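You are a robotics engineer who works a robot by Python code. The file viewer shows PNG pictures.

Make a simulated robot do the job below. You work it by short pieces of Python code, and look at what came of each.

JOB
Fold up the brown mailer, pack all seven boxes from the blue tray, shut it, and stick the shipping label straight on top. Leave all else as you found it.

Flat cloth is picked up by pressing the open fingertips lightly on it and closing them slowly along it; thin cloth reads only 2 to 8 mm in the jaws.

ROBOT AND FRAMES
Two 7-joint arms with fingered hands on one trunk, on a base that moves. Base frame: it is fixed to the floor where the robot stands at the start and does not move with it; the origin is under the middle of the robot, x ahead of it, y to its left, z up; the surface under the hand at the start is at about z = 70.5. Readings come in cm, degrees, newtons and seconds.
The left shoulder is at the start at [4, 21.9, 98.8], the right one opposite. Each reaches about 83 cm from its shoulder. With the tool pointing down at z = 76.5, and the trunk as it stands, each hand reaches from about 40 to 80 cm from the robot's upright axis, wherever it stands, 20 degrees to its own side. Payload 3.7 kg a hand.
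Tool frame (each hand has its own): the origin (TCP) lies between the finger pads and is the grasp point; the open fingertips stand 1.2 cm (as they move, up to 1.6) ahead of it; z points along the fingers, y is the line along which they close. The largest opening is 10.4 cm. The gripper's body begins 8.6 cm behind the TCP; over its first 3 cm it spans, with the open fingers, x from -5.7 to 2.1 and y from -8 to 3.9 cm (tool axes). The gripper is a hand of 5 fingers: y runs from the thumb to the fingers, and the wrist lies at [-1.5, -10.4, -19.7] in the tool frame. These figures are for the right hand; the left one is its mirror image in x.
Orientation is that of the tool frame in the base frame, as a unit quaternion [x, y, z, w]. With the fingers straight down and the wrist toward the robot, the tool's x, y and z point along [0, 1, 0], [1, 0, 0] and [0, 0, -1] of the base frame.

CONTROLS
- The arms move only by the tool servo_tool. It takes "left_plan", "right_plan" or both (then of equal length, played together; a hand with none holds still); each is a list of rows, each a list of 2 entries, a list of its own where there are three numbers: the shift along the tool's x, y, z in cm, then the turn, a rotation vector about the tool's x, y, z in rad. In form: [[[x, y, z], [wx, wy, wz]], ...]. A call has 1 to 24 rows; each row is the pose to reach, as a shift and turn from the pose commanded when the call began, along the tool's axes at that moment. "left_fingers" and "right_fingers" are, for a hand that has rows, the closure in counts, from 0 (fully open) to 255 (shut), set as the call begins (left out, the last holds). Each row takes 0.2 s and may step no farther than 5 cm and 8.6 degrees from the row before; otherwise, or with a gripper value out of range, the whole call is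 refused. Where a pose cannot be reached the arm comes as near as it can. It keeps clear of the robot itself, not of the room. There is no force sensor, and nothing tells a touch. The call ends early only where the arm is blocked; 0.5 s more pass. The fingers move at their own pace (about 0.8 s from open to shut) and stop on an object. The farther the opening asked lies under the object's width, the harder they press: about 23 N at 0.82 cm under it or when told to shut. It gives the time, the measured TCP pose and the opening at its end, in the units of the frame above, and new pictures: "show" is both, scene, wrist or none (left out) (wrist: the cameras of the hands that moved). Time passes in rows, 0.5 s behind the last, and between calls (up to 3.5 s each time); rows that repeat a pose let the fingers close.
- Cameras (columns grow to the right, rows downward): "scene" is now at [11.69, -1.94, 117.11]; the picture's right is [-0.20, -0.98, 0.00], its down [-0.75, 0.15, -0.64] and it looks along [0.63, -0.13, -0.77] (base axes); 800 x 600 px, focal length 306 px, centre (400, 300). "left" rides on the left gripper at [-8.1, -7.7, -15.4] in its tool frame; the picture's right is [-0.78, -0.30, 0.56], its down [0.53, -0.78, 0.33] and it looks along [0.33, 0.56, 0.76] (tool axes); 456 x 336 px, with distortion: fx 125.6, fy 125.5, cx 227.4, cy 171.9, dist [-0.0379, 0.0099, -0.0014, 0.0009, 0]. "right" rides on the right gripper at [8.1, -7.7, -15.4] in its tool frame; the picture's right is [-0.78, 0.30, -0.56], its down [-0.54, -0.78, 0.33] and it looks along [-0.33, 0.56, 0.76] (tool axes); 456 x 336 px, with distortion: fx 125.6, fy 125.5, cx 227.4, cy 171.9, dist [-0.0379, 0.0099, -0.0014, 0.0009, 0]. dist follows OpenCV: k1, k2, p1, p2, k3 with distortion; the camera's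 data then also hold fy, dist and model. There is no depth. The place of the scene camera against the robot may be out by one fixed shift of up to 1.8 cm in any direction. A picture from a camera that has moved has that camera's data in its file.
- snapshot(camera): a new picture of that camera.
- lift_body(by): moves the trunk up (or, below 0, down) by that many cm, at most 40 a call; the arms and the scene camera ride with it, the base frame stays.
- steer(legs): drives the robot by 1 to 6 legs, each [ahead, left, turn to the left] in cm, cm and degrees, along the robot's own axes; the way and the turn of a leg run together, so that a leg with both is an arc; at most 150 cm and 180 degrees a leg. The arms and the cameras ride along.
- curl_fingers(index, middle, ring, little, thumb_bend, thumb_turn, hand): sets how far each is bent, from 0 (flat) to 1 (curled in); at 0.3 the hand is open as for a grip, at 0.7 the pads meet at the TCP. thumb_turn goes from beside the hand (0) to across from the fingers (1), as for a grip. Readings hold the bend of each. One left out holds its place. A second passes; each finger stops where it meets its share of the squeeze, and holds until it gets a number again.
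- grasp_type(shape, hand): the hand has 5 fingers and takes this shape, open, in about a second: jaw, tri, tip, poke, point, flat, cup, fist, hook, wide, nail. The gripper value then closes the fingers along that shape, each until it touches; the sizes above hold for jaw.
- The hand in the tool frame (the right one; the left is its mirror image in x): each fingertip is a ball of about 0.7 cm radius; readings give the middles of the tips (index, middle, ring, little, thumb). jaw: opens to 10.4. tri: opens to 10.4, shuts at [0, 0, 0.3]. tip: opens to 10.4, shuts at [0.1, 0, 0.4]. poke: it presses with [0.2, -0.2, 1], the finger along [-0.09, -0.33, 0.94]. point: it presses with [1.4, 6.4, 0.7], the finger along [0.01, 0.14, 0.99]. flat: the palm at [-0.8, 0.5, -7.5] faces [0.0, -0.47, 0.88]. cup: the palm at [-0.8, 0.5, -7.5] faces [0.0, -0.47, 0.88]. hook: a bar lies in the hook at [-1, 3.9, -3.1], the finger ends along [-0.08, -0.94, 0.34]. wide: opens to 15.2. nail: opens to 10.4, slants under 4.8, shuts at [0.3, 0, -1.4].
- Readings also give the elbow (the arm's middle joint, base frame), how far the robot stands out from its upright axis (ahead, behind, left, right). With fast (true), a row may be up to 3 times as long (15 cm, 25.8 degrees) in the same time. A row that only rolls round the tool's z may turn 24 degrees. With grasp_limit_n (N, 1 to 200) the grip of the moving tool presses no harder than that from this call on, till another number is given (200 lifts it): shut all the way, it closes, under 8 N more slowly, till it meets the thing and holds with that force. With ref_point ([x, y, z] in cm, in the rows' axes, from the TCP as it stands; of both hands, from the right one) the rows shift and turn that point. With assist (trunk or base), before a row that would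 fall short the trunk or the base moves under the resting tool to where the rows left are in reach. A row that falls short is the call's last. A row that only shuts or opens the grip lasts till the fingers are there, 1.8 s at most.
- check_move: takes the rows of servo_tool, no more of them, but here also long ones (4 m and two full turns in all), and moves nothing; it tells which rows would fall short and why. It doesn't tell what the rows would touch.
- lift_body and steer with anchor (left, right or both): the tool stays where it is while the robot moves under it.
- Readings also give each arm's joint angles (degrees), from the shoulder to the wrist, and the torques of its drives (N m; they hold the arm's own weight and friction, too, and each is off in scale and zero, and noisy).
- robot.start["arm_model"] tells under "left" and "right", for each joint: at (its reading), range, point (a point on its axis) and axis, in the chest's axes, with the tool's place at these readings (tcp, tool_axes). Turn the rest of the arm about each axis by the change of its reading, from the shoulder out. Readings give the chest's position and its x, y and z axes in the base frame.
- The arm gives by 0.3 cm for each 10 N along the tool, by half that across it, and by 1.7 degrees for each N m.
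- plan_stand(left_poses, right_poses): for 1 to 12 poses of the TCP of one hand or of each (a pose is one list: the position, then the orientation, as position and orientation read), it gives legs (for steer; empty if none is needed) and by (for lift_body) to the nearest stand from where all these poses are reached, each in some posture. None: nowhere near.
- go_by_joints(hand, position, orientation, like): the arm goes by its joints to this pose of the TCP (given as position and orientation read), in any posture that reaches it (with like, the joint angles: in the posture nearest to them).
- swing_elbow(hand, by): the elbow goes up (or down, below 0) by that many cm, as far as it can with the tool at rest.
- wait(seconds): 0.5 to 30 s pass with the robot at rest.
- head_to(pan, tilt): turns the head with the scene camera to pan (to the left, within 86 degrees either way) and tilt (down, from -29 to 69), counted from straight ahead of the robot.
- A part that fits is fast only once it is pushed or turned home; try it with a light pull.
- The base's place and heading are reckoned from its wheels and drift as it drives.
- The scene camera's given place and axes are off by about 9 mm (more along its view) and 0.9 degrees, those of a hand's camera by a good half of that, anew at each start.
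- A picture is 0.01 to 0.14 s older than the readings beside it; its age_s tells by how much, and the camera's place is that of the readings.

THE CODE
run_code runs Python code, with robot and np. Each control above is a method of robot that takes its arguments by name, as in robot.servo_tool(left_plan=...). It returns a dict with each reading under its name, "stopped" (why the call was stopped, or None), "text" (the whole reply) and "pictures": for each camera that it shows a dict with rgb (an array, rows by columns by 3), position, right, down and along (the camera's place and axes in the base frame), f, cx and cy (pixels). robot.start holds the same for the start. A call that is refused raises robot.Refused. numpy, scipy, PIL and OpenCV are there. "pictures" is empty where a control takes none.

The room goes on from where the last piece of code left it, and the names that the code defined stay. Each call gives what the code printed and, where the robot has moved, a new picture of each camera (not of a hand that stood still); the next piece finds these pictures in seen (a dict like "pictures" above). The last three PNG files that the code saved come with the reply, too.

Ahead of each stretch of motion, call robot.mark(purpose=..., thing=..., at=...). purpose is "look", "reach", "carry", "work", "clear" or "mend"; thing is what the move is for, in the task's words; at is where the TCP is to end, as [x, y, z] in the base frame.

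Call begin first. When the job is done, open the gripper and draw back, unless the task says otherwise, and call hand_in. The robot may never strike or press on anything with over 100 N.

Request:
begin()

```text
The code runs in /workdir/runs/start0.
time: 0.0
left_position: [49.54, 21.49, 97.99]
left_orientation: [0.707, 0.707, -0.001, -0.001]
left_gripper_width: 10.35
left_shape: jaw
left_bend: [0.3, 0.3, 0.3, 0.3, 0.3, 0.97]
left_fingertips: [[-0.64, 5.84, 0.32], [1.19, 5.89, 0.45], [2.82, 5.95, 0.02], [4.32, 5.71, -1.87], [0.03, -5.9, 0.23]]
left_joint angles: [80.8, 38.6, -37.3, 106.7, 59.3, -115.2, 44.4]
left_joint torques: [15.09, 0.44, 5.53, 1.86, -0.45, 0.58, 0.02]
left_elbow: [29.52, 41.01, 96.26]
right_position: [46.1, -17.11, 96.24]
right_orientation: [0.708, 0.706, 0.0, -0.001]
right_gripper_width: 10.37
right_shape: jaw
right_bend: [0.3, 0.3, 0.3, 0.3, 0.3, 0.97]
right_fingertips: [[0.57, 5.78, 0.39], [-1.01, 5.87, 0.35], [-2.77, 5.87, -0.05], [-4.33, 5.72, -1.91], [0.0, -5.91, 0.21]]
right_joint angles: [91.3, 43.1, -55.6, 115.3, 69.7, -107.4, 61.3]
right_joint torques: [12.05, 0.59, 5.49, -0.8, -0.56, 0.34, -0.17]
right_elbow: [28.29, -42.48, 100.31]
trunk travel left (down, up): [-22.5, 24.6]
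robot x, y, heading: [0.19, 0.29, -0.3]
stands out: [57.0, 42.8, 48.6, 49.9]
chest position: [0.21, -0.06, 98.71]
chest axes: [[1.0, 0.0, -0.0016], [0.0, 1.0, -0.0001], [0.0016, 0.0001, 1.0]]
head pan, tilt: [-11.6, 49.8]
at 0 s; pictures: scene, right, left
```

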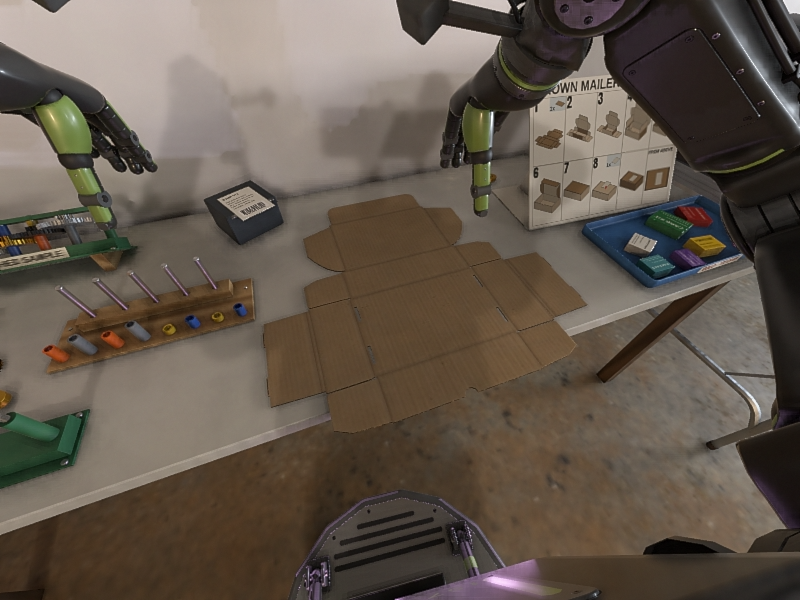

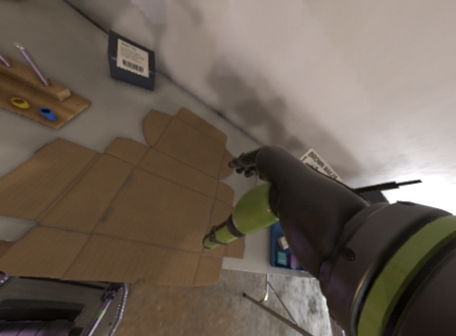

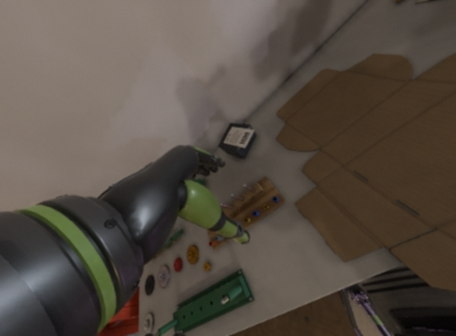

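```python
import cv2, json
from PIL import Image
S=robot.start
print(S.keys())
P=S['pictures']
for k in P: print(k,{a:b for a,b in P[k].items() if a!='rgb'})
print(S['arm_model'])
def crop(img,x0,y0,x1,y1,s,name):
    c=img[y0:y1,x0:x1]
    c=cv2.resize(c,None,fx=s,fy=s,interpolation=cv2.INTER_CUBIC)
    Image.fromarray(c).save(name)
im=P['scene']['rgb']
crop(im,510,60,700,240,6,'a.png')
crop(im,240,170,610,450,3.5,'b.png')
crop(im,570,180,770,300,6,'c.png')
```

```text
dict_keys(['stopped', 'text', 'time', 'left_position', 'left_orientation', 'left_gripper_width', 'left_shape', 'left_bend', 'left_fingertips', 'left_joint angles', 'left_joint torques', 'left_elbow', 'right_position', 'right_orientation', 'right_gripper_width', 'right_shape', 'right_bend', 'right_fingertips', 'right_joint angles', 'right_joint torques', 'right_elbow', 'trunk travel left (down, up)', 'robot x, y, heading', 'stands out', 'chest position', 'chest axes', 'head pan, tilt', 'pictures', 'arm_model'])
scene {'position': array([ 11.69,  -1.94, 117.11]), 'right': array([-2.013e-01, -9.795e-01,  4.000e-04]), 'down': array([-0.7497,  0.1538, -0.6437]), 'along': array([ 0.6304, -0.1299, -0.7653]), 'f': 305.9, 'cx': 400.0, 'cy': 300.0, 'age_s': 0.089}
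right {'position': array([ 38.52,  -8.89, 111.74]), 'right': array([ 0.2964, -0.776 ,  0.5567]), 'down': array([-0.778 , -0.5343, -0.3305]), 'along': array([ 0.5539, -0.3351, -0.7621]), 'f': 125.6, 'cx': 227.4, 'cy': 171.9, 'fy': 125.5, 'dist': array([-0.0379,  0.0099, -0.0014,  0.0009,  0.    ]), 'model': 'radial', 'age_s': 0.077}
left {'position': array([ 41.69,  13.41, 113.19]), 'right': array([-0.2985, -0.7758, -0.5557]), 'down': array([-0.7765,  0.536 , -0.3313]), 'along': array([ 0.5549,  0.3327, -0.7625]), 'f': 125.6, 'cx': 227.4, 'cy': 171.9, 'fy': 125.5, 'dist': array([-0.0379,  0.0099, -0.0014,  0.0009,  0.    ]), 'model': 'radial', 'age_s': 0.094}
{'left': {'at': [80.77, 38.6, -37.35, 106.66, 59.29, -115.24, 44.41], 'range': [[-66.0, 170.0], [-23.0, 147.0], [-147.0, 147.0], [2.0, 144.0], [-164.0, 164.0], [-115.0, 115.0], [-172.0, 172.0]], 'point': [[3.84, 15.06, 0.07], [3.84, 21.91, 0.07], [11.18, 27.84, -1.11], [29.32, 40.75, -2.42], [33.5, 35.74, 4.59], [38.63, 23.14, 19.13], [41.95, 23.14, 14.74]], 'axis': [[0.0, -1.0, -0.0001], [0.1589, -0.0001, 0.9873], [-0.7716, -0.6239, 0.1241], [0.3933, -0.6213, -0.6778], [-0.2578, 0.6331, -0.7299], [-0.558, -0.7143, -0.4225], [-0.6036, -0.0001, 0.7973]], 'slides': [False, False, False, False, False, False, False], 'tcp': [49.12, 21.64, -0.57], 'tool_axes': [[0.0, 1.0, 0.0001], [1.0, 0.0, 0.0022], [0.0022, 0.0001, -1.0]]}, 'right': {'at': [91.32, 43.09, -55.61, 115.26, 69.74, -107.45, 61.29], 'range': [[-66.0, 170.0], [-23.0, 147.0], [-147.0, 147.0], [2.0, 144.0], [-164.0, 164.0], [-115.0, 115.0], [-172.0, 172.0]], 'point': [[3.84, -15.07, 0.06], [3.84, -21.92, 0.06], [10.79, -28.42, 0.23], [28.1, -42.39, 1.79], [31.62, -35.27, 7.15], [35.32, -18.61, 17.41], [38.64, -18.62, 13.03]], 'axis': [[0.0, -1.0, -0.0001], [0.0246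, 0.0001, -0.9997], [0.73, -0.6832, 0.0179], [-0.4061, -0.4126, 0.8154], [0.1856, 0.8365, 0.5156], [0.6988, -0.4813, 0.5292], [0.6034, -0.0007, -0.7974]], 'slides': [False, False, False, False, False, False, False], 'tcp': [45.8, -17.13, -2.29], 'tool_axes': [[0.0012, 1.0, 0.0], [1.0, -0.0012, 0.002], [0.002, 0.0, -1.0]]}}
at 0 s; pictures: a.png, b.png, c.png
```

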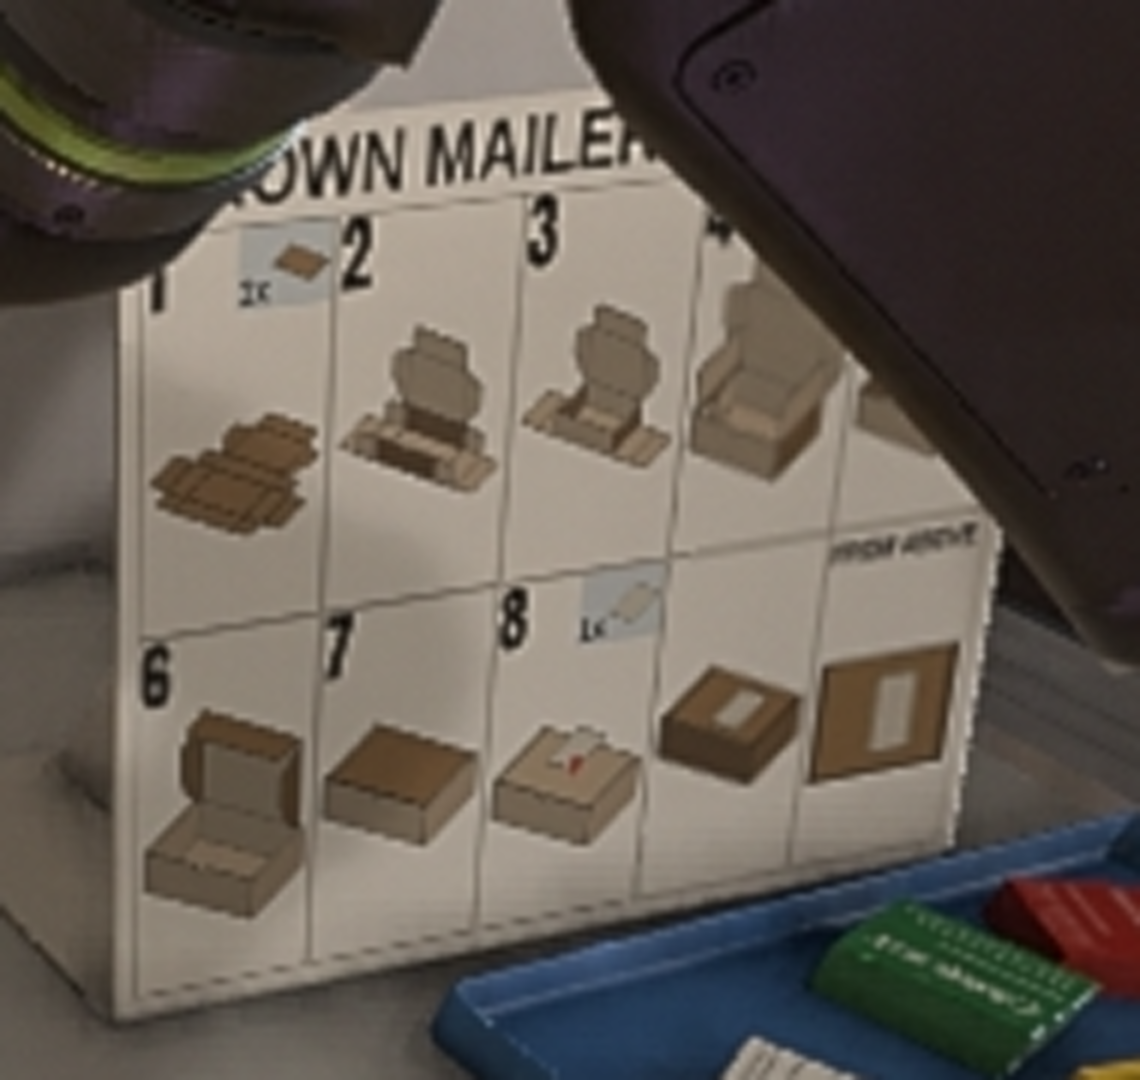

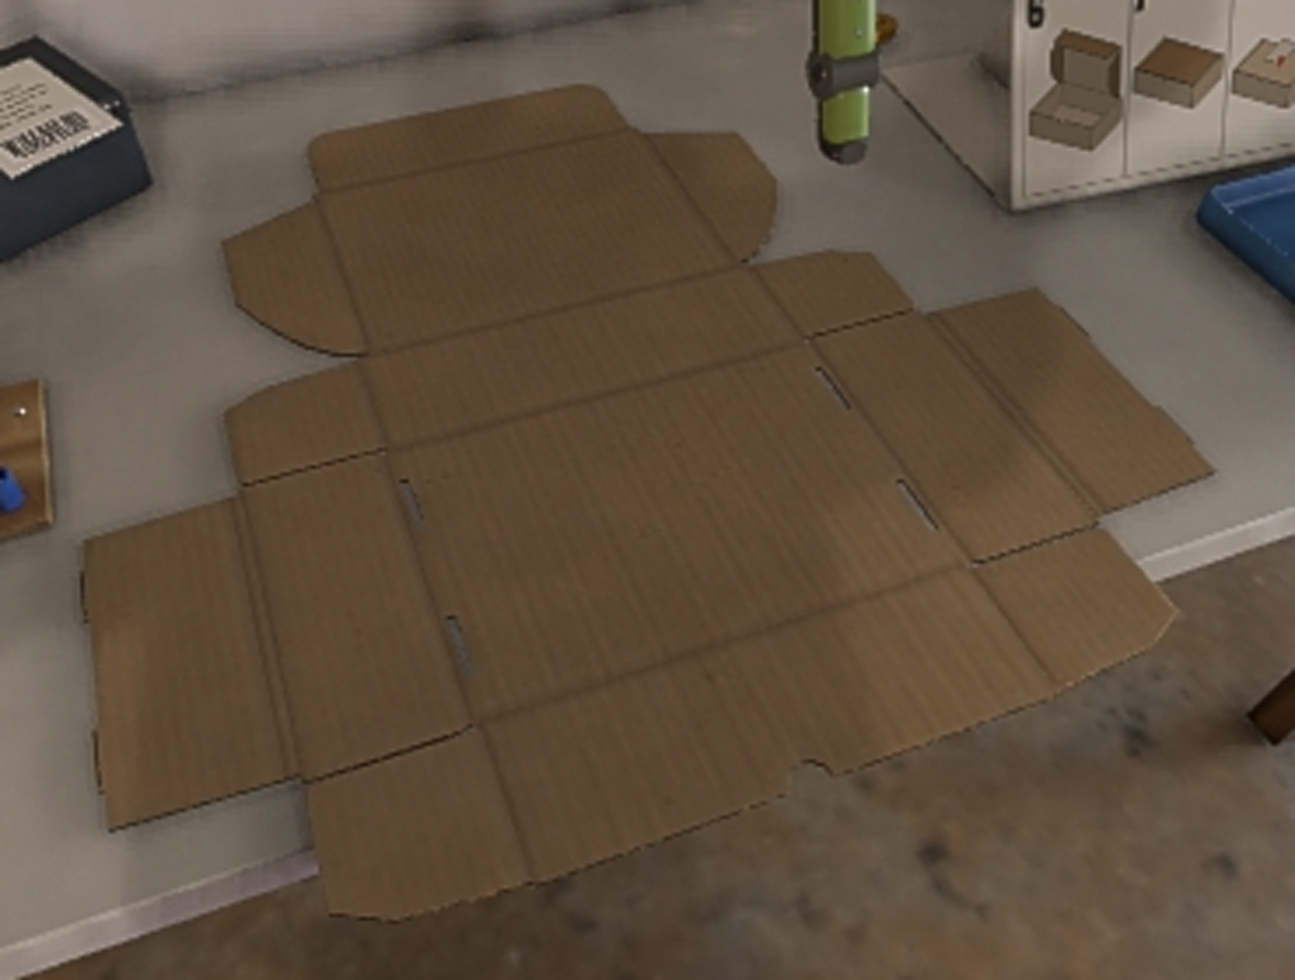

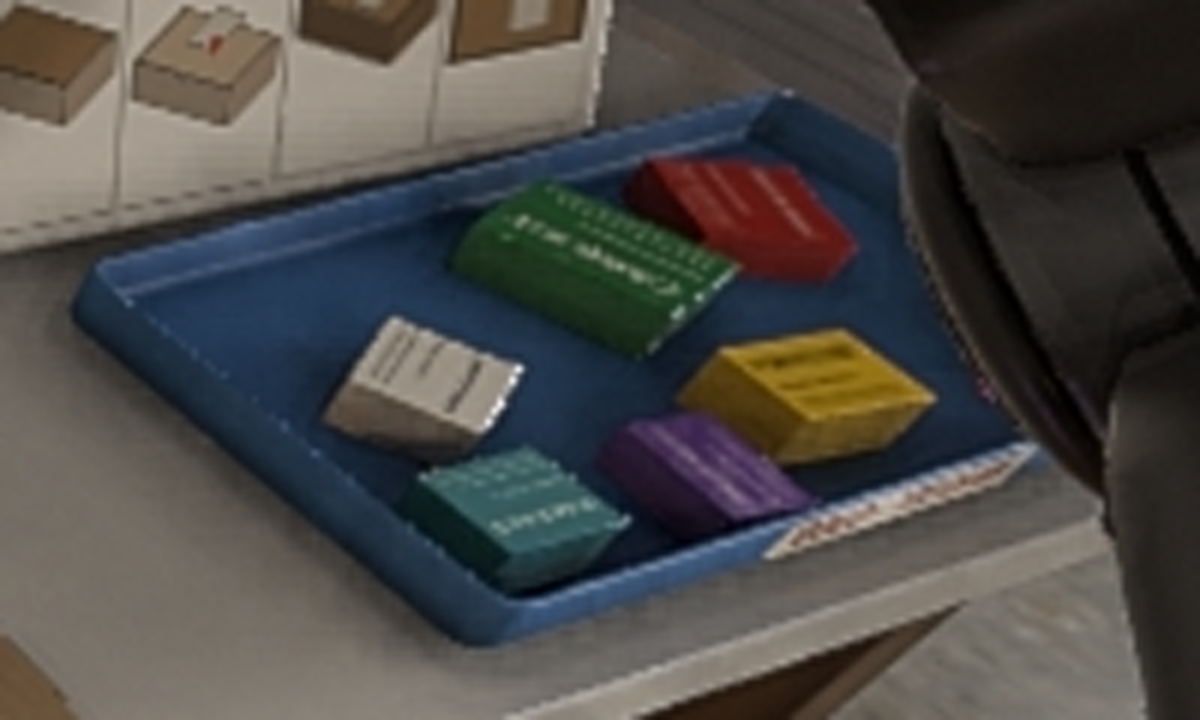

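```python
from scipy.spatial.transform import Rotation as Rot
np.set_printoptions(precision=2,suppress=True,linewidth=150)
def camR(c): return np.array([c['right'],c['down'],c['along']],float)
def proj(c,X):
    X=np.atleast_2d(np.array(X,float))
    q=(X-np.array(c['position']))@camR(c).T
    x=q[:,0]/q[:,2]; y=q[:,1]/q[:,2]
    if 'dist' in c:
        k1,k2,p1,p2,k3=c['dist']; r2=x*x+y*y
        s=1+k1*r2+k2*r2*r2+k3*r2**3
        x,y=x*s+2*p1*x*y+p2*(r2+2*x*x), y*s+p1*(r2+2*y*y)+2*p2*x*y
    uv=np.stack([c['f']*x+c['cx'],c.get('fy',c['f'])*y+c['cy']],1)
    uv[q[:,2]<=0]=-1e4
    return uv
def ray(c,u,v):
    x=(u-c['cx'])/c['f']; y=(v-c['cy'])/c.get('fy',c['f'])
    if 'dist' in c:
        k1,k2,p1,p2,k3=c['dist']; x0,y0=x,y
        for i in range(50):
            r2=x*x+y*y; s=1+k1*r2+k2*r2*r2+k3*r2**3
            x,y=(x0-(2*p1*x*y+p2*(r2+2*x*x)))/s,(y0-(p1*(r2+2*y*y)+2*p2*x*y))/s
    d=np.array([x,y,1.])@camR(c)
    return d/np.linalg.norm(d)
def onz(c,u,v,z):
    d=ray(c,u,v); p=np.array(c['position'],float)
    return p+d*(z-p[2])/d[2]
def tri(obs):
    A=np.zeros((3,3));b=np.zeros(3)
    for c,u,v in obs:
        d=ray(c,u,v);M=np.eye(3)-np.outer(d,d);A+=M;b+=M@np.array(c['position'])
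    X=np.linalg.solve(A,b)
    return X,[float(np.linalg.norm(np.cross(X-np.array(c['position']),ray(c,u,v)))) for c,u,v in obs]
def topdown(c,z,x0,x1,y0,y1,s=12,name=None,grid=5,gain=1.0):
    H=int((x1-x0)*s);W=int((y1-y0)*s)
    xs=x1-(np.arange(H)+.5)/s; ys=y1-(np.arange(W)+.5)/s
    X,Y=np.meshgrid(xs,ys,indexing='ij')
    uv=proj(c,np.stack([X.ravel(),Y.ravel(),np.full(X.size,z)],1)).reshape(H,W,2).astype(np.float32)
    o=cv2.remap(c['rgb'],uv[...,0],uv[...,1],cv2.INTER_CUBIC)
    o=np.clip(o*gain,0,255).astype(np.uint8).copy()
    if grid:
        for x in range(int(np.ceil(x0/grid))*grid,int(x1)+1,grid):
            r=int((x1-x)*s); cv2.putText(o,str(x),(2,r+4),0,.45,(255,255,0),1)
            for y in range(int(np.ceil(y0/grid))*grid,int(y1)+1,grid):
                cc=int((y1-y)*s); cv2.drawMarker(o,(cc,r),(0,255,255),cv2.MARKER_CROSS,5,1)
        for y in range(int(np.ceil(y0/grid))*grid,int(y1)+1,grid):
            cc=int((y1-y)*s); cv2.putText(o,str(y),(cc-10,12),0,.45,(255,255,0),1)
    if name: Image.fromarray(o).save(name)
    return o
P0=P
_=topdown(P['scene'],70.5,25,90,-45,35,15,'a.png',gain=1.4)
_=topdown(P['right'],70.5,25,90,-45,35,15,'b.png',gain=1.4)
_=topdown(P['left'],70.5,25,90,-45,35,15,'c.png',gain=1.6)
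```

```text
at 0 s; pictures: a.png, b.png, c.png
```

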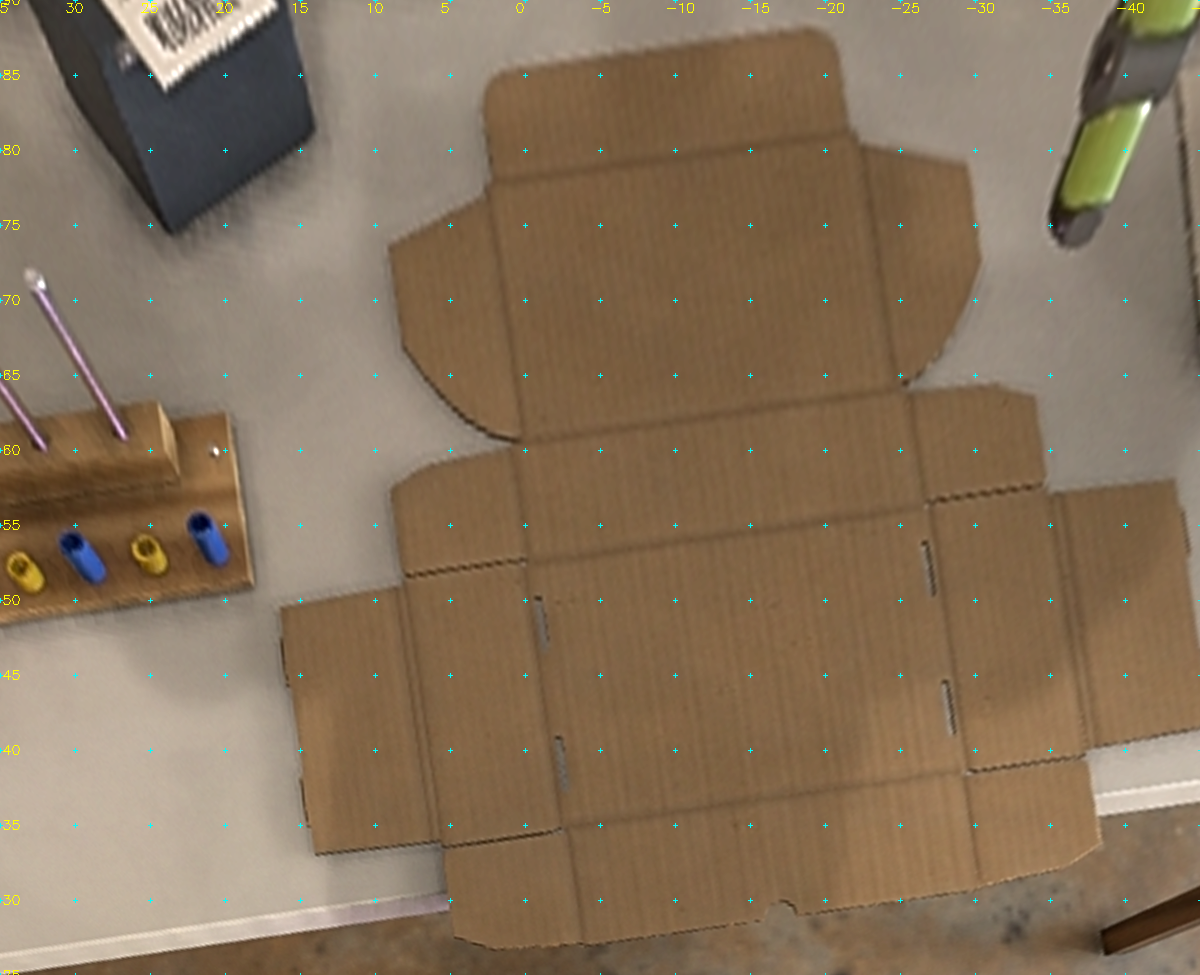

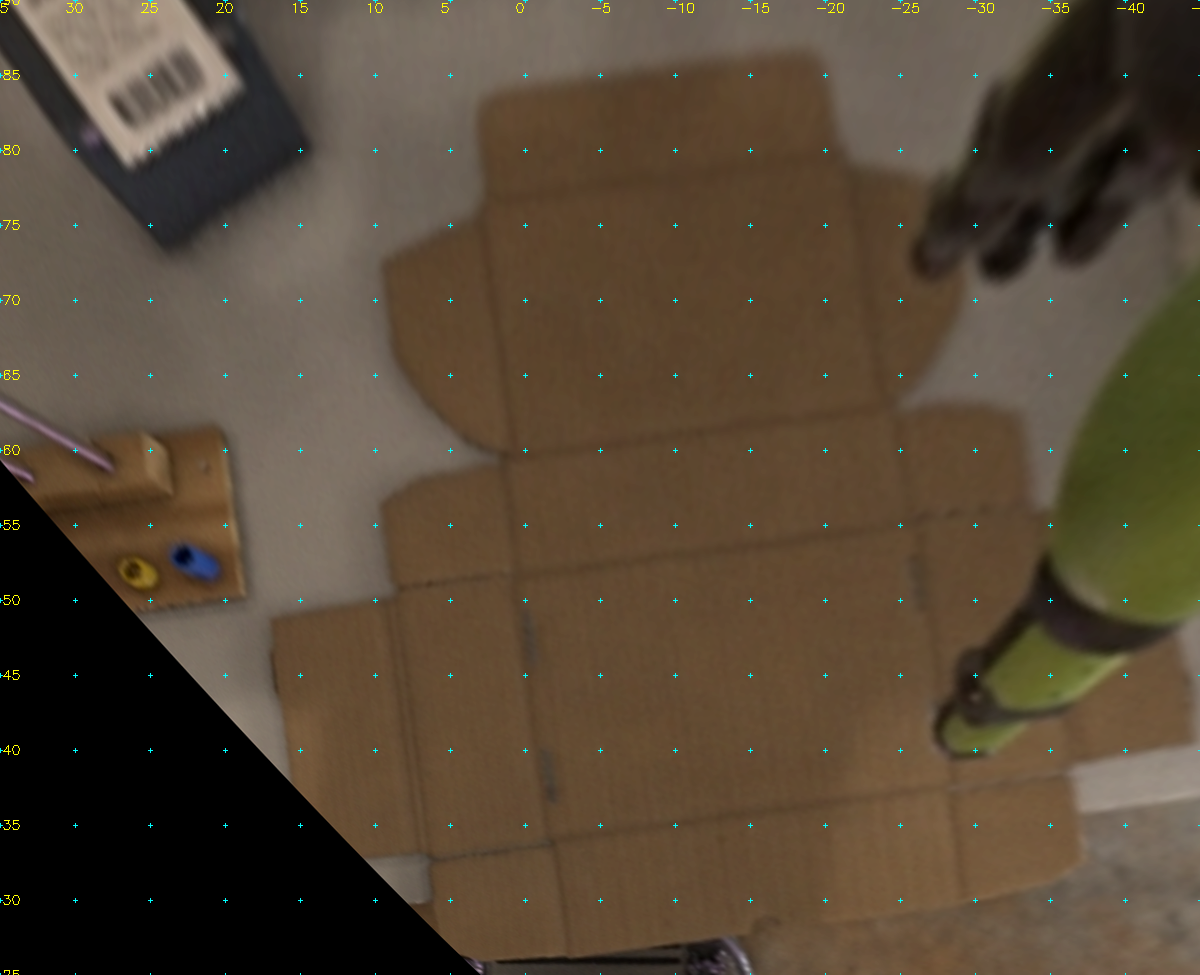

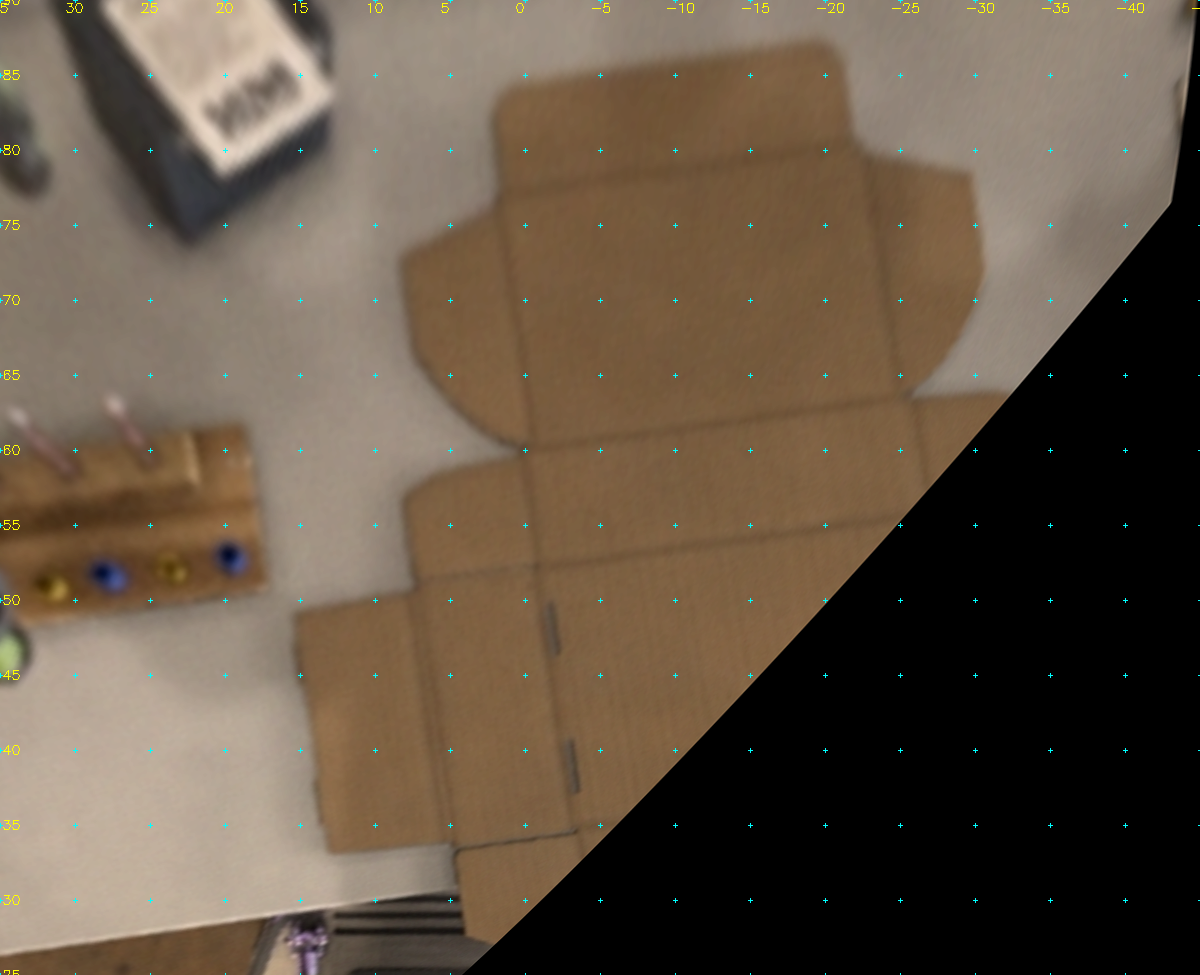

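```python
import os
print(os.cpu_count())
im=P0['scene']['rgb']
def gam(img,g=0.6): return (255*(img/255.)**g).astype(np.uint8)
crop(gam(im),0,20,300,280,4,'a.png')
crop(gam(im),380,0,640,230,4.5,'b.png')
o=np.hstack([cv2.resize(gam(P0['right']['rgb'])[100:300,170:400],None,fx=3,fy=3,interpolation=cv2.INTER_CUBIC),cv2.resize(gam(P0['left']['rgb'])[100:300,70:300],None,fx=3,fy=3,interpolation=cv2.INTER_CUBIC)])
Image.fromarray(o).save('c.png')
c=P0['scene']
print('leg',onz(c,603,380,0),'base front',onz(c,400,492,25),onz(c,400,492,35),onz(c,400,492,15),'other leg',onz(c,712,446,0))
print('tray',[onz(c,*p,72) for p in [(586,224),(702,195),(651,281),(742,254)]])
print('card',onz(c,530,231,70.5),onz(c,669,201,70.5),onz(c,492,191,70.5))
print([m for m in dir(robot) if not m.startswith('_')])
```

```text
2
leg [ 49.42 -94.75  -0.  ] base front [24.28 -4.57 25.  ] [22.91 -4.28 35.  ] [25.65 -4.85 15.  ] other leg [  19.04 -117.24    0.  ]
tray [array([ 63.44, -58.87,  72.  ]), array([ 68.83, -97.28,  72.  ]), array([ 43.53, -60.62,  72.  ]), array([ 46.67, -86.22,  72.  ])]
card [ 65.37 -45.61  70.5 ] [ 69.97 -89.11  70.5 ] [ 84.5  -43.63  70.5 ]
['Refused', 'start']
at 0 s; pictures: a.png, b.png, c.png
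```

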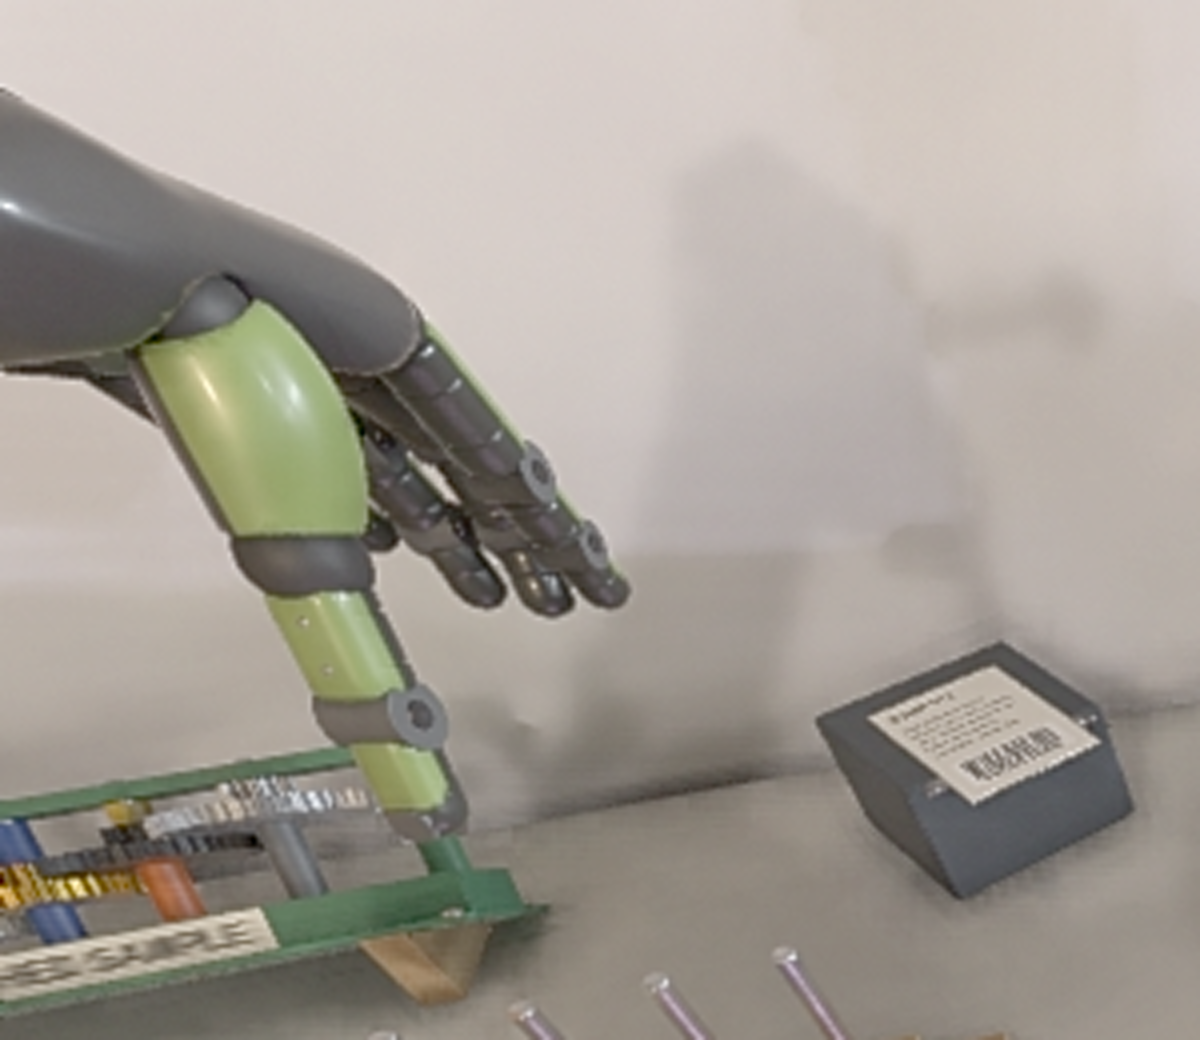

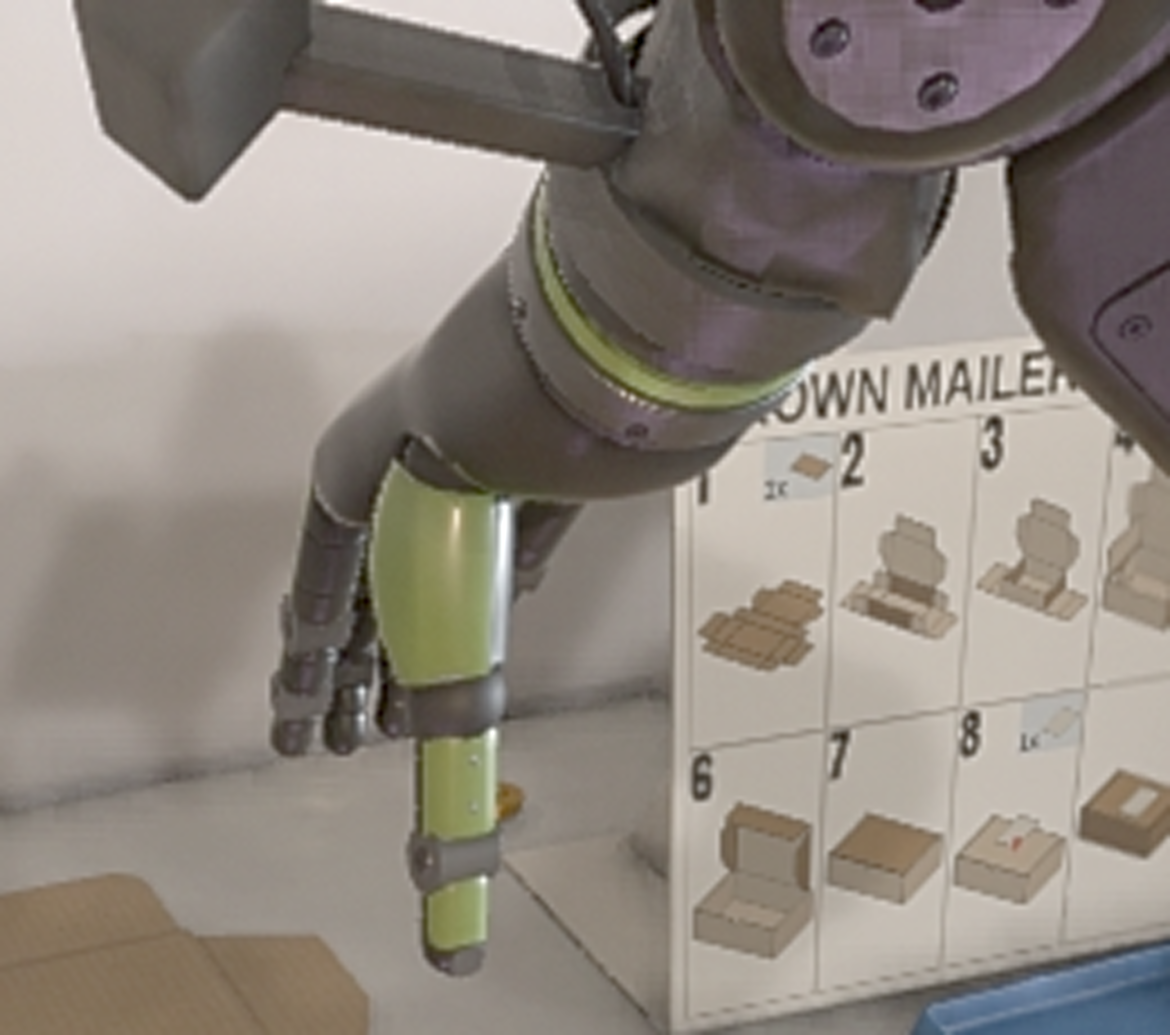

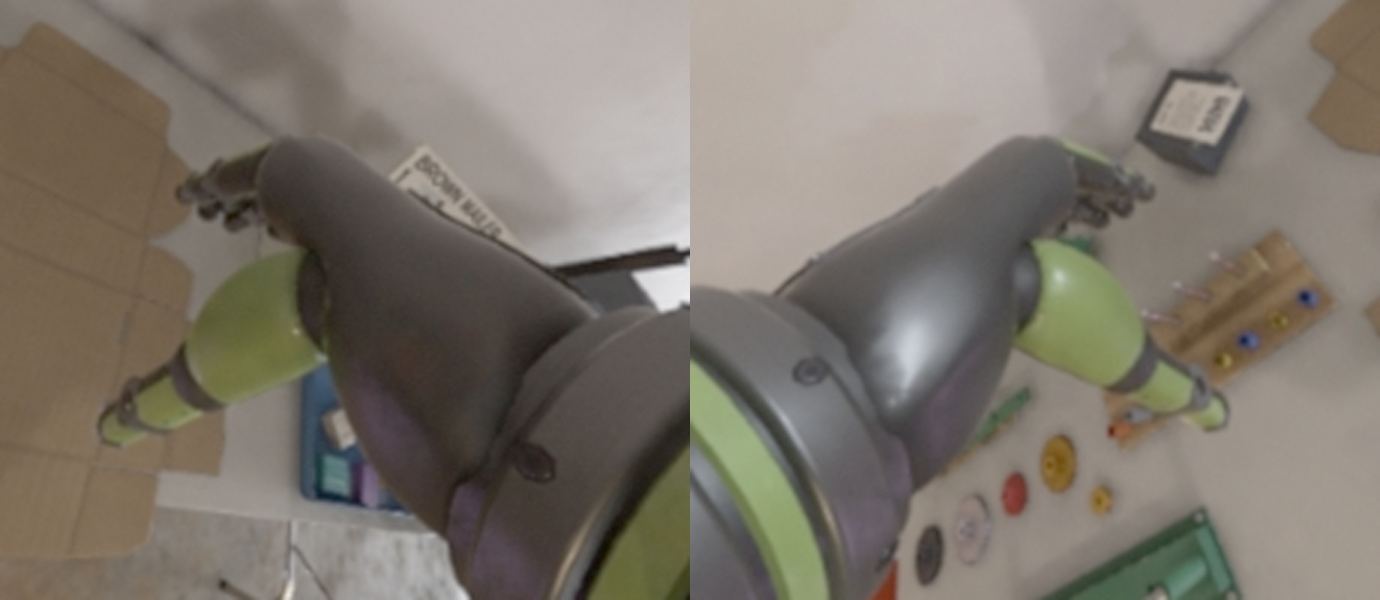

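```python
from scipy.optimize import least_squares
AM=robot.start['arm_model']
def rv(v): return Rot.from_rotvec(v).as_matrix()
def rodr(a,t):
    K=np.array([[0,-a[2],a[1]],[a[2],0,-a[0]],[-a[1],a[0],0]]); return np.eye(3)+np.sin(t)*K+(1-np.cos(t))*K@K
_AM={h:dict(at=np.array(AM[h]['at']),pt=np.array(AM[h]['point']),ax=np.array([np.array(a)/np.linalg.norm(a) for a in AM[h]['axis']]),tcp=np.array(AM[h]['tcp']),R=np.array(AM[h]['tool_axes']).T,rng=np.array(AM[h]['range'])) for h in AM}
def fk(h,q):
    m=_AM[h];R=np.eye(3);t=np.zeros(3);pts=[];axs=[]
    for i in range(7):
        pts.append(R@m['pt'][i]+t);axs.append(R@m['ax'][i])
        Ri=rodr(m['ax'][i],np.radians(q[i]-m['at'][i]))
        t=t+R@(m['pt'][i]-Ri@m['pt'][i]);R=R@Ri
    return R@m['tcp']+t,R@m['R'],np.array(pts),np.array(axs)
def logR(R):
    return Rot.from_matrix(R).as_rotvec()
def ik(h,p,R,q0,it=80,mid=0.02):
    m=_AM[h];q=np.array(q0,float);lo,hi=m['rng'].T; c=(lo+hi)/2;w=(hi-lo)/2
    for k in range(it):
        pp,RR,pts,axs=fk(h,q)
        e=np.r_[p-pp,20*logR(R@RR.T)]
        J=np.vstack([np.cross(axs,pp-pts).T,20*axs.T])
        Ji=J.T@np.linalg.inv(J@J.T+1.0*np.eye(6))
        x=(q-c)/w
        dq=Ji@e+(np.eye(7)-np.linalg.pinv(J)@J)@(-x**5*0.5)*(k<it-10)
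        n=np.abs(dq).max()
        if n>.25:dq*=.25/n
        q=np.clip(q+np.degrees(dq),lo,hi)
        if np.linalg.norm(e)<0.01 and n<0.004:break
    pp,RR,pts,axs=fk(h,q)
    return q,np.linalg.norm(p-pp)+20*np.linalg.norm(logR(R@RR.T)),np.minimum(q-lo,hi-q)
ST=dict(robot.start)
def pose(h,st=None):
    st=st or ST
    return np.array(st[h+'_position'],float),Rot.from_quat(st[h+'_orientation']).as_matrix()
def tips(h,st=None):
    st=st or ST;p,R=pose(h,st);return p+np.array(st[h+'_fingertips'])@R.T
c=P0['scene']
def up(x0,y0,s,X,Y): return (x0+(X+.5)/s-.5,y0+(Y+.5)/s-.5)
print('left tips',proj(c,tips('left')), 'seen',up(0,20,4,607,587),up(0,20,4,545,592),up(0,20,4,480,585),up(0,20,4,428,812))
print('right tips',proj(c,tips('right')),'seen',up(380,0,4.5,291,735),up(380,0,4.5,345,733),up(380,0,4.5,455,945))
print(proj(P0['right'],tips('right')),proj(P0['left'],tips('left')))
for h in ['left','right']:
    print(fk(h,ST[h+'_joint angles'])[0]+ST['chest position'],ST[h+'_position'])
```

```text
left tips [[158.78 170.39]
 [144.12 172.58]
 [128.15 170.37]
 [103.3  157.43]
 [117.8  224.22]] seen (151.375, 166.375) (135.875, 167.625) (119.625, 165.875) (106.625, 222.625)
right tips [[443.71 168.61]
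 [454.18 166.98]
 [466.37 163.08]
 [479.71 149.27]
 [477.17 214.04]] seen (444.27777777777777, 162.94444444444446) (456.27777777777777, 162.5) (480.72222222222223, 209.61111111111111)
[[233.42 165.96]
 [240.34 170.35]
 [248.85 174.81]
 [262.35 176.86]
 [212.51 237.44]] [[220.39 163.34]
 [213.07 169.08]
 [204.91 172.85]
 [191.56 174.95]
 [240.96 235.31]]
[49.33 21.56 98.2 ] [49.54, 21.49, 97.99]
[ 46.02 -17.18  96.42] [46.1, -17.11, 96.24]
at 0 s; pictures: none, as the robot has not moved
```

```python
def td2px(c,X,Y,z=70.5,s=15,x1=90,y1=35): return proj(c,[x1-(Y+.5)/s,y1-(X+.5)/s,z])[0]
# refine correspondences by patch matching between top-down views
tds={k:cv2.cvtColor(topdown(P0[k],70.5,25,90,-45,35,15,grid=0),cv2.COLOR_RGB2GRAY).astype(np.float32) for k in P0}
feat={'bl':(526,560),'br':(928,503),'fl':(563,829),'fr':(966,772),'ll':(521,441),'lr':(905,387),'ilb':(280,608),'ilf':(315,853),'wl':(389,246),'wr':(968,163),'s1':(542,623),'s2':(561,763),'tl':(490,80),'tr':(830,35),'el':(391,490),'tcl':(494,187),'tcr':(850,131)}
OB=[]
def bp(a): return cv2.GaussianBlur(a,(0,0),3)-cv2.GaussianBlur(a,(0,0),14)
B={k:bp(np.log(tds[k]+10)) for k in tds}
M={}
for n,(X,Y) in feat.items():
    M[n]={'scene':td2px(P0['scene'],X,Y)}
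    r=26
    T=B['scene'][max(Y-r,0):Y+r+1,X-r:X+r+1]
    for k,(dx,dy) in {'right':(-10,14),'left':(12,7)}.items():
        m=14;y0=max(Y-r+dy-m,0);x0=X-r+dx-m
        I=B[k][y0:Y+r+dy+m+1,x0:X+r+dx+m+1]
        res=cv2.matchTemplate(I,T,cv2.TM_CCOEFF_NORMED);_,v,_,loc=cv2.minMaxLoc(res)
        X2,Y2=x0+loc[0]+r,y0+loc[1]+r
        print(n,k,round(v,2),X2-X,Y2-Y,end=' | ')
        if v>0.75: M[n][k]=td2px(P0[k],X2,Y2)
    print()
o=np.hstack([cv2.resize(gam(P0['right']['rgb'])[140:260,190:290],None,fx=7,fy=7,interpolation=cv2.INTER_CUBIC),cv2.resize(gam(P0['left']['rgb'])[140:260,170:270],None,fx=7,fy=7,interpolation=cv2.INTER_CUBIC)])
Image.fromarray(o).save('c.png')
```

```text
bl right 0.85 -11 14 | bl left 0.82 11 6 | 
br right 0.79 -15 17 | br left 0.15 6 10 | 
fl right 0.83 -14 14 | fl left 0.13 17 21 | 
fr right 0.71 -15 19 | fr left 0.0 -2 -7 | 
ll right 0.8 -9 14 | ll left 0.84 9 6 | 
lr right 0.78 -14 19 | lr left 0.82 4 6 | 
ilb right 0.96 -8 10 | ilb left 0.97 15 4 | 
ilf right 0.43 4 0 | ilf left 0.94 13 -4 | 
wl right 0.97 -6 15 | wl left 0.94 12 10 | 
wr right 0.6 -1 28 | wr left 0.98 3 10 | 
s1 right 0.8 -10 16 | s1 left 0.73 13 14 | 
s2 right 0.81 -11 14 | s2 left 0.73 13 8 | 
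tl right 0.94 -6 21 | tl left 0.95 9 15 | 
tr right 0.88 -11 23 | tr left 0.94 6 13 | 
el right 0.97 -8 13 | el left 0.97 12 6 | 
tcl right 0.93 -5 18 | tcl left 0.94 9 11 | 
tcr right 0.92 -10 21 | tcr left 0.96 4 10 |
at 0 s; pictures: c.png
```

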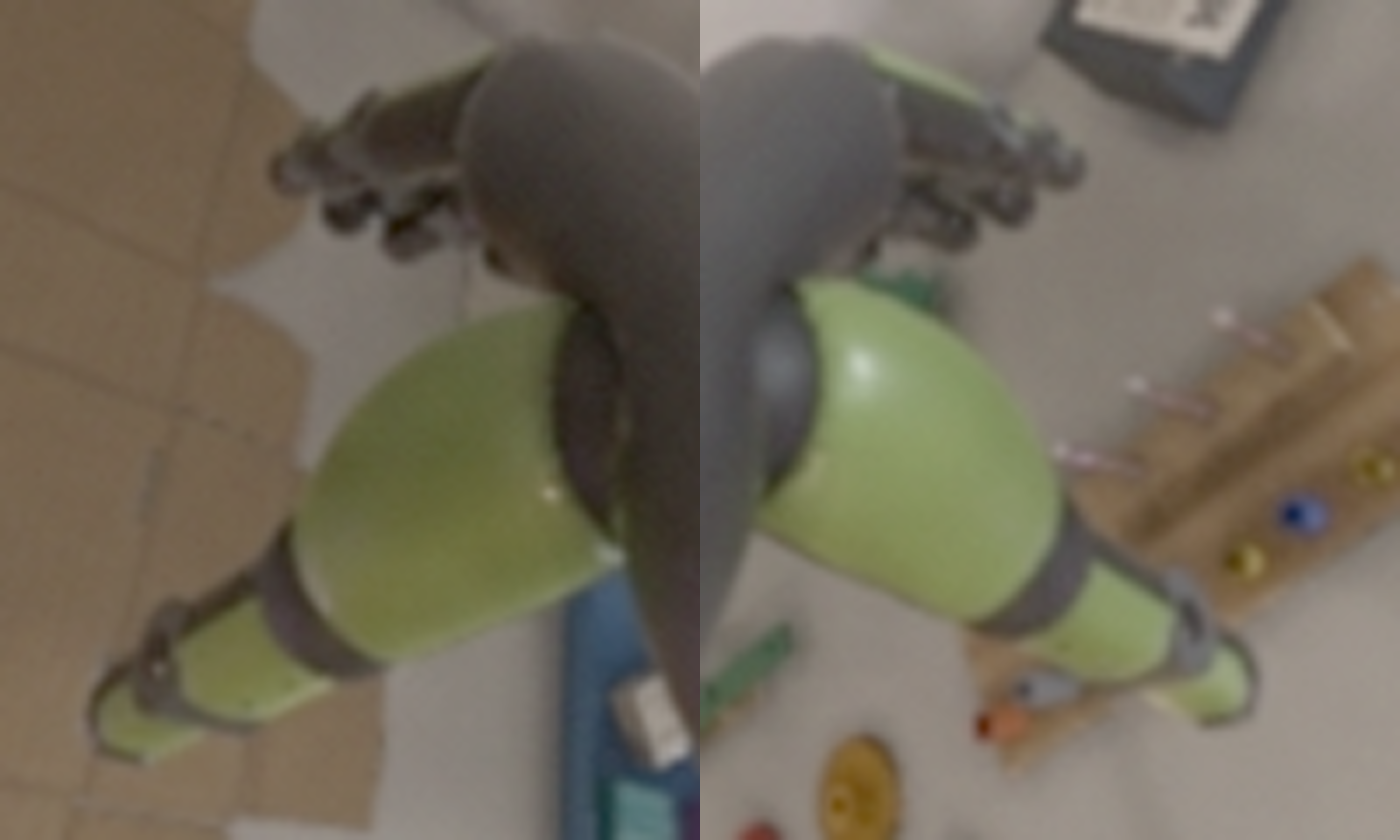

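```python
CAL={k:np.zeros(6) for k in ['scene','left','right']}
def fix(c,k,cal=None):
    cal=CAL[k] if cal is None else cal
    R=camR(c); U,_,V=np.linalg.svd(R);R=U@V
    d=dict(c); d['position']=np.array(c['position'])+cal[:3]@R
    R2=rv(cal[3:]).T@R
    d['right'],d['down'],d['along']=R2
    return d
KN=[] # known points: (camname, camdict, X, uv, sigma)
tl,tr_=tips('left'),tips('right')
for X,uv,s in [(tl[0],up(0,20,4,607,587),1),(tl[1],up(0,20,4,545,592),1),(tl[2],up(0,20,4,480,585),1),(tl[4],up(0,20,4,428,805),2),(tr_[0],up(380,0,4.5,291,735),1),(tr_[1],up(380,0,4.5,345,733),1),(tr_[4],up(380,0,4.5,455,943),2)]:
    KN.append(('scene',P0['scene'],X,np.array(uv),s))
for i,uv,s in [(0,(231.7,163.9),.7),(1,(239.3,169.1),.7),(2,(248.4,172.7),.7),(4,(209.3,240.7),2)]: KN.append(('right',P0['right'],tr_[i],np.array(uv),s))
for i,uv,s in [(0,(220.3,162.4),.7),(1,(213.1,168.1),.7),(2,(205.3,171.7),.7),(4,(243.1,236.7),2)]: KN.append(('left',P0['left'],tl[i],np.array(uv),s))
names=list(M)
TR=[[ (k,P0[k],M[n][k]) for k in M[n]] for n in names]
def bundle(TR,KN,zprior=(70.75,.3),verbose=True):
    X0=np.array([onz(t[0][1],*t[0][2],70.7)[:2] for t in TR])
    def res(x):
        cal={k:x[6*i:6*i+6] for i,k in enumerate(['scene','left','right'])};z=x[18];X=x[19:].reshape(-1,2);r=[]
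        cache={}
        def F(c,k):
            if id(c) not in cache: cache[id(c)]=fix(c,k,cal[k])
            return cache[id(c)]
        for t,p in zip(TR,X):
            for k,c,uv in t: r+=list((proj(F(c,k),[*p,z])[0]-uv)/.5)
        for k,c,Xk,uv,s in KN: r+=list((proj(F(c,k),Xk)[0]-uv)/s)
        r+=list(cal['scene']/np.array([1,1,1.2,.012,.012,.012]))
        for k in ['left','right']: r+=list(cal[k]/np.array([.3,.3,.4,.007,.007,.007]))
        r.append((z-zprior[0])/zprior[1])
        return np.array(r)
    s=least_squares(res,np.r_[CAL['scene'],CAL['left'],CAL['right'],70.7,X0.ravel()],loss='soft_l1')
    x=s.x
    for i,k in enumerate(['scene','left','right']):
        CAL[k]=x[6*i:6*i+6];print(k,CAL[k][:3],np.degrees(CAL[k][3:]))
    print('z',x[18],'rms',np.sqrt(np.mean(s.fun**2)))
    return x[19:].reshape(-1,2),x[18]
X,z=bundle(TR,KN,(70.75,1.))
for n,p in zip(names,X): print(n,p)
D=dict(zip(names,X))
for a,b in [('bl','br'),('fl','fr'),('bl','fl'),('br','fr'),('ll','lr')]: d=D[b]-D[a];print(a,b,np.linalg.norm(d),np.degrees(np.arctan2(d[1],d[0])))
```

```text
scene [-0.22  0.18  1.14] [-0.04  0.16  0.29]
left [-0.05  0.17 -0.12] [-0.05  0.04  0.48]
right [0.25 0.34 0.78] [0.29 0.03 0.04]
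z 71.23555267355002 rms 0.47327874645283946
bl [51.67 -0.27]
br [ 55.21 -26.02]
fl [34.37 -2.49]
fr [ 37.94 -28.39]
ll [59.39  0.03]
lr [ 62.67 -24.61]
ilb [48.77 15.52]
ilf [33.08 13.44]
wl [71.95  8.42]
wr [ 76.98 -28.72]
s1 [47.6  -1.26]
s2 [38.64 -2.45]
tl [82.46  1.91]
tr [ 85.21 -19.93]
el [56.28  8.38]
tcl [75.67  1.66]
tcr [ 79.12 -21.16]
bl br 25.99185457959528 -82.1700394601668
fl fr 26.146388979989684 -82.15052611460922
bl fl 17.44509301781444 -172.69803306638906
br fr 17.435448681078928 -172.19049692993732
ll lr 24.863555445656495 -82.42260266663537
at 0 s; pictures: none, as the robot has not moved
```

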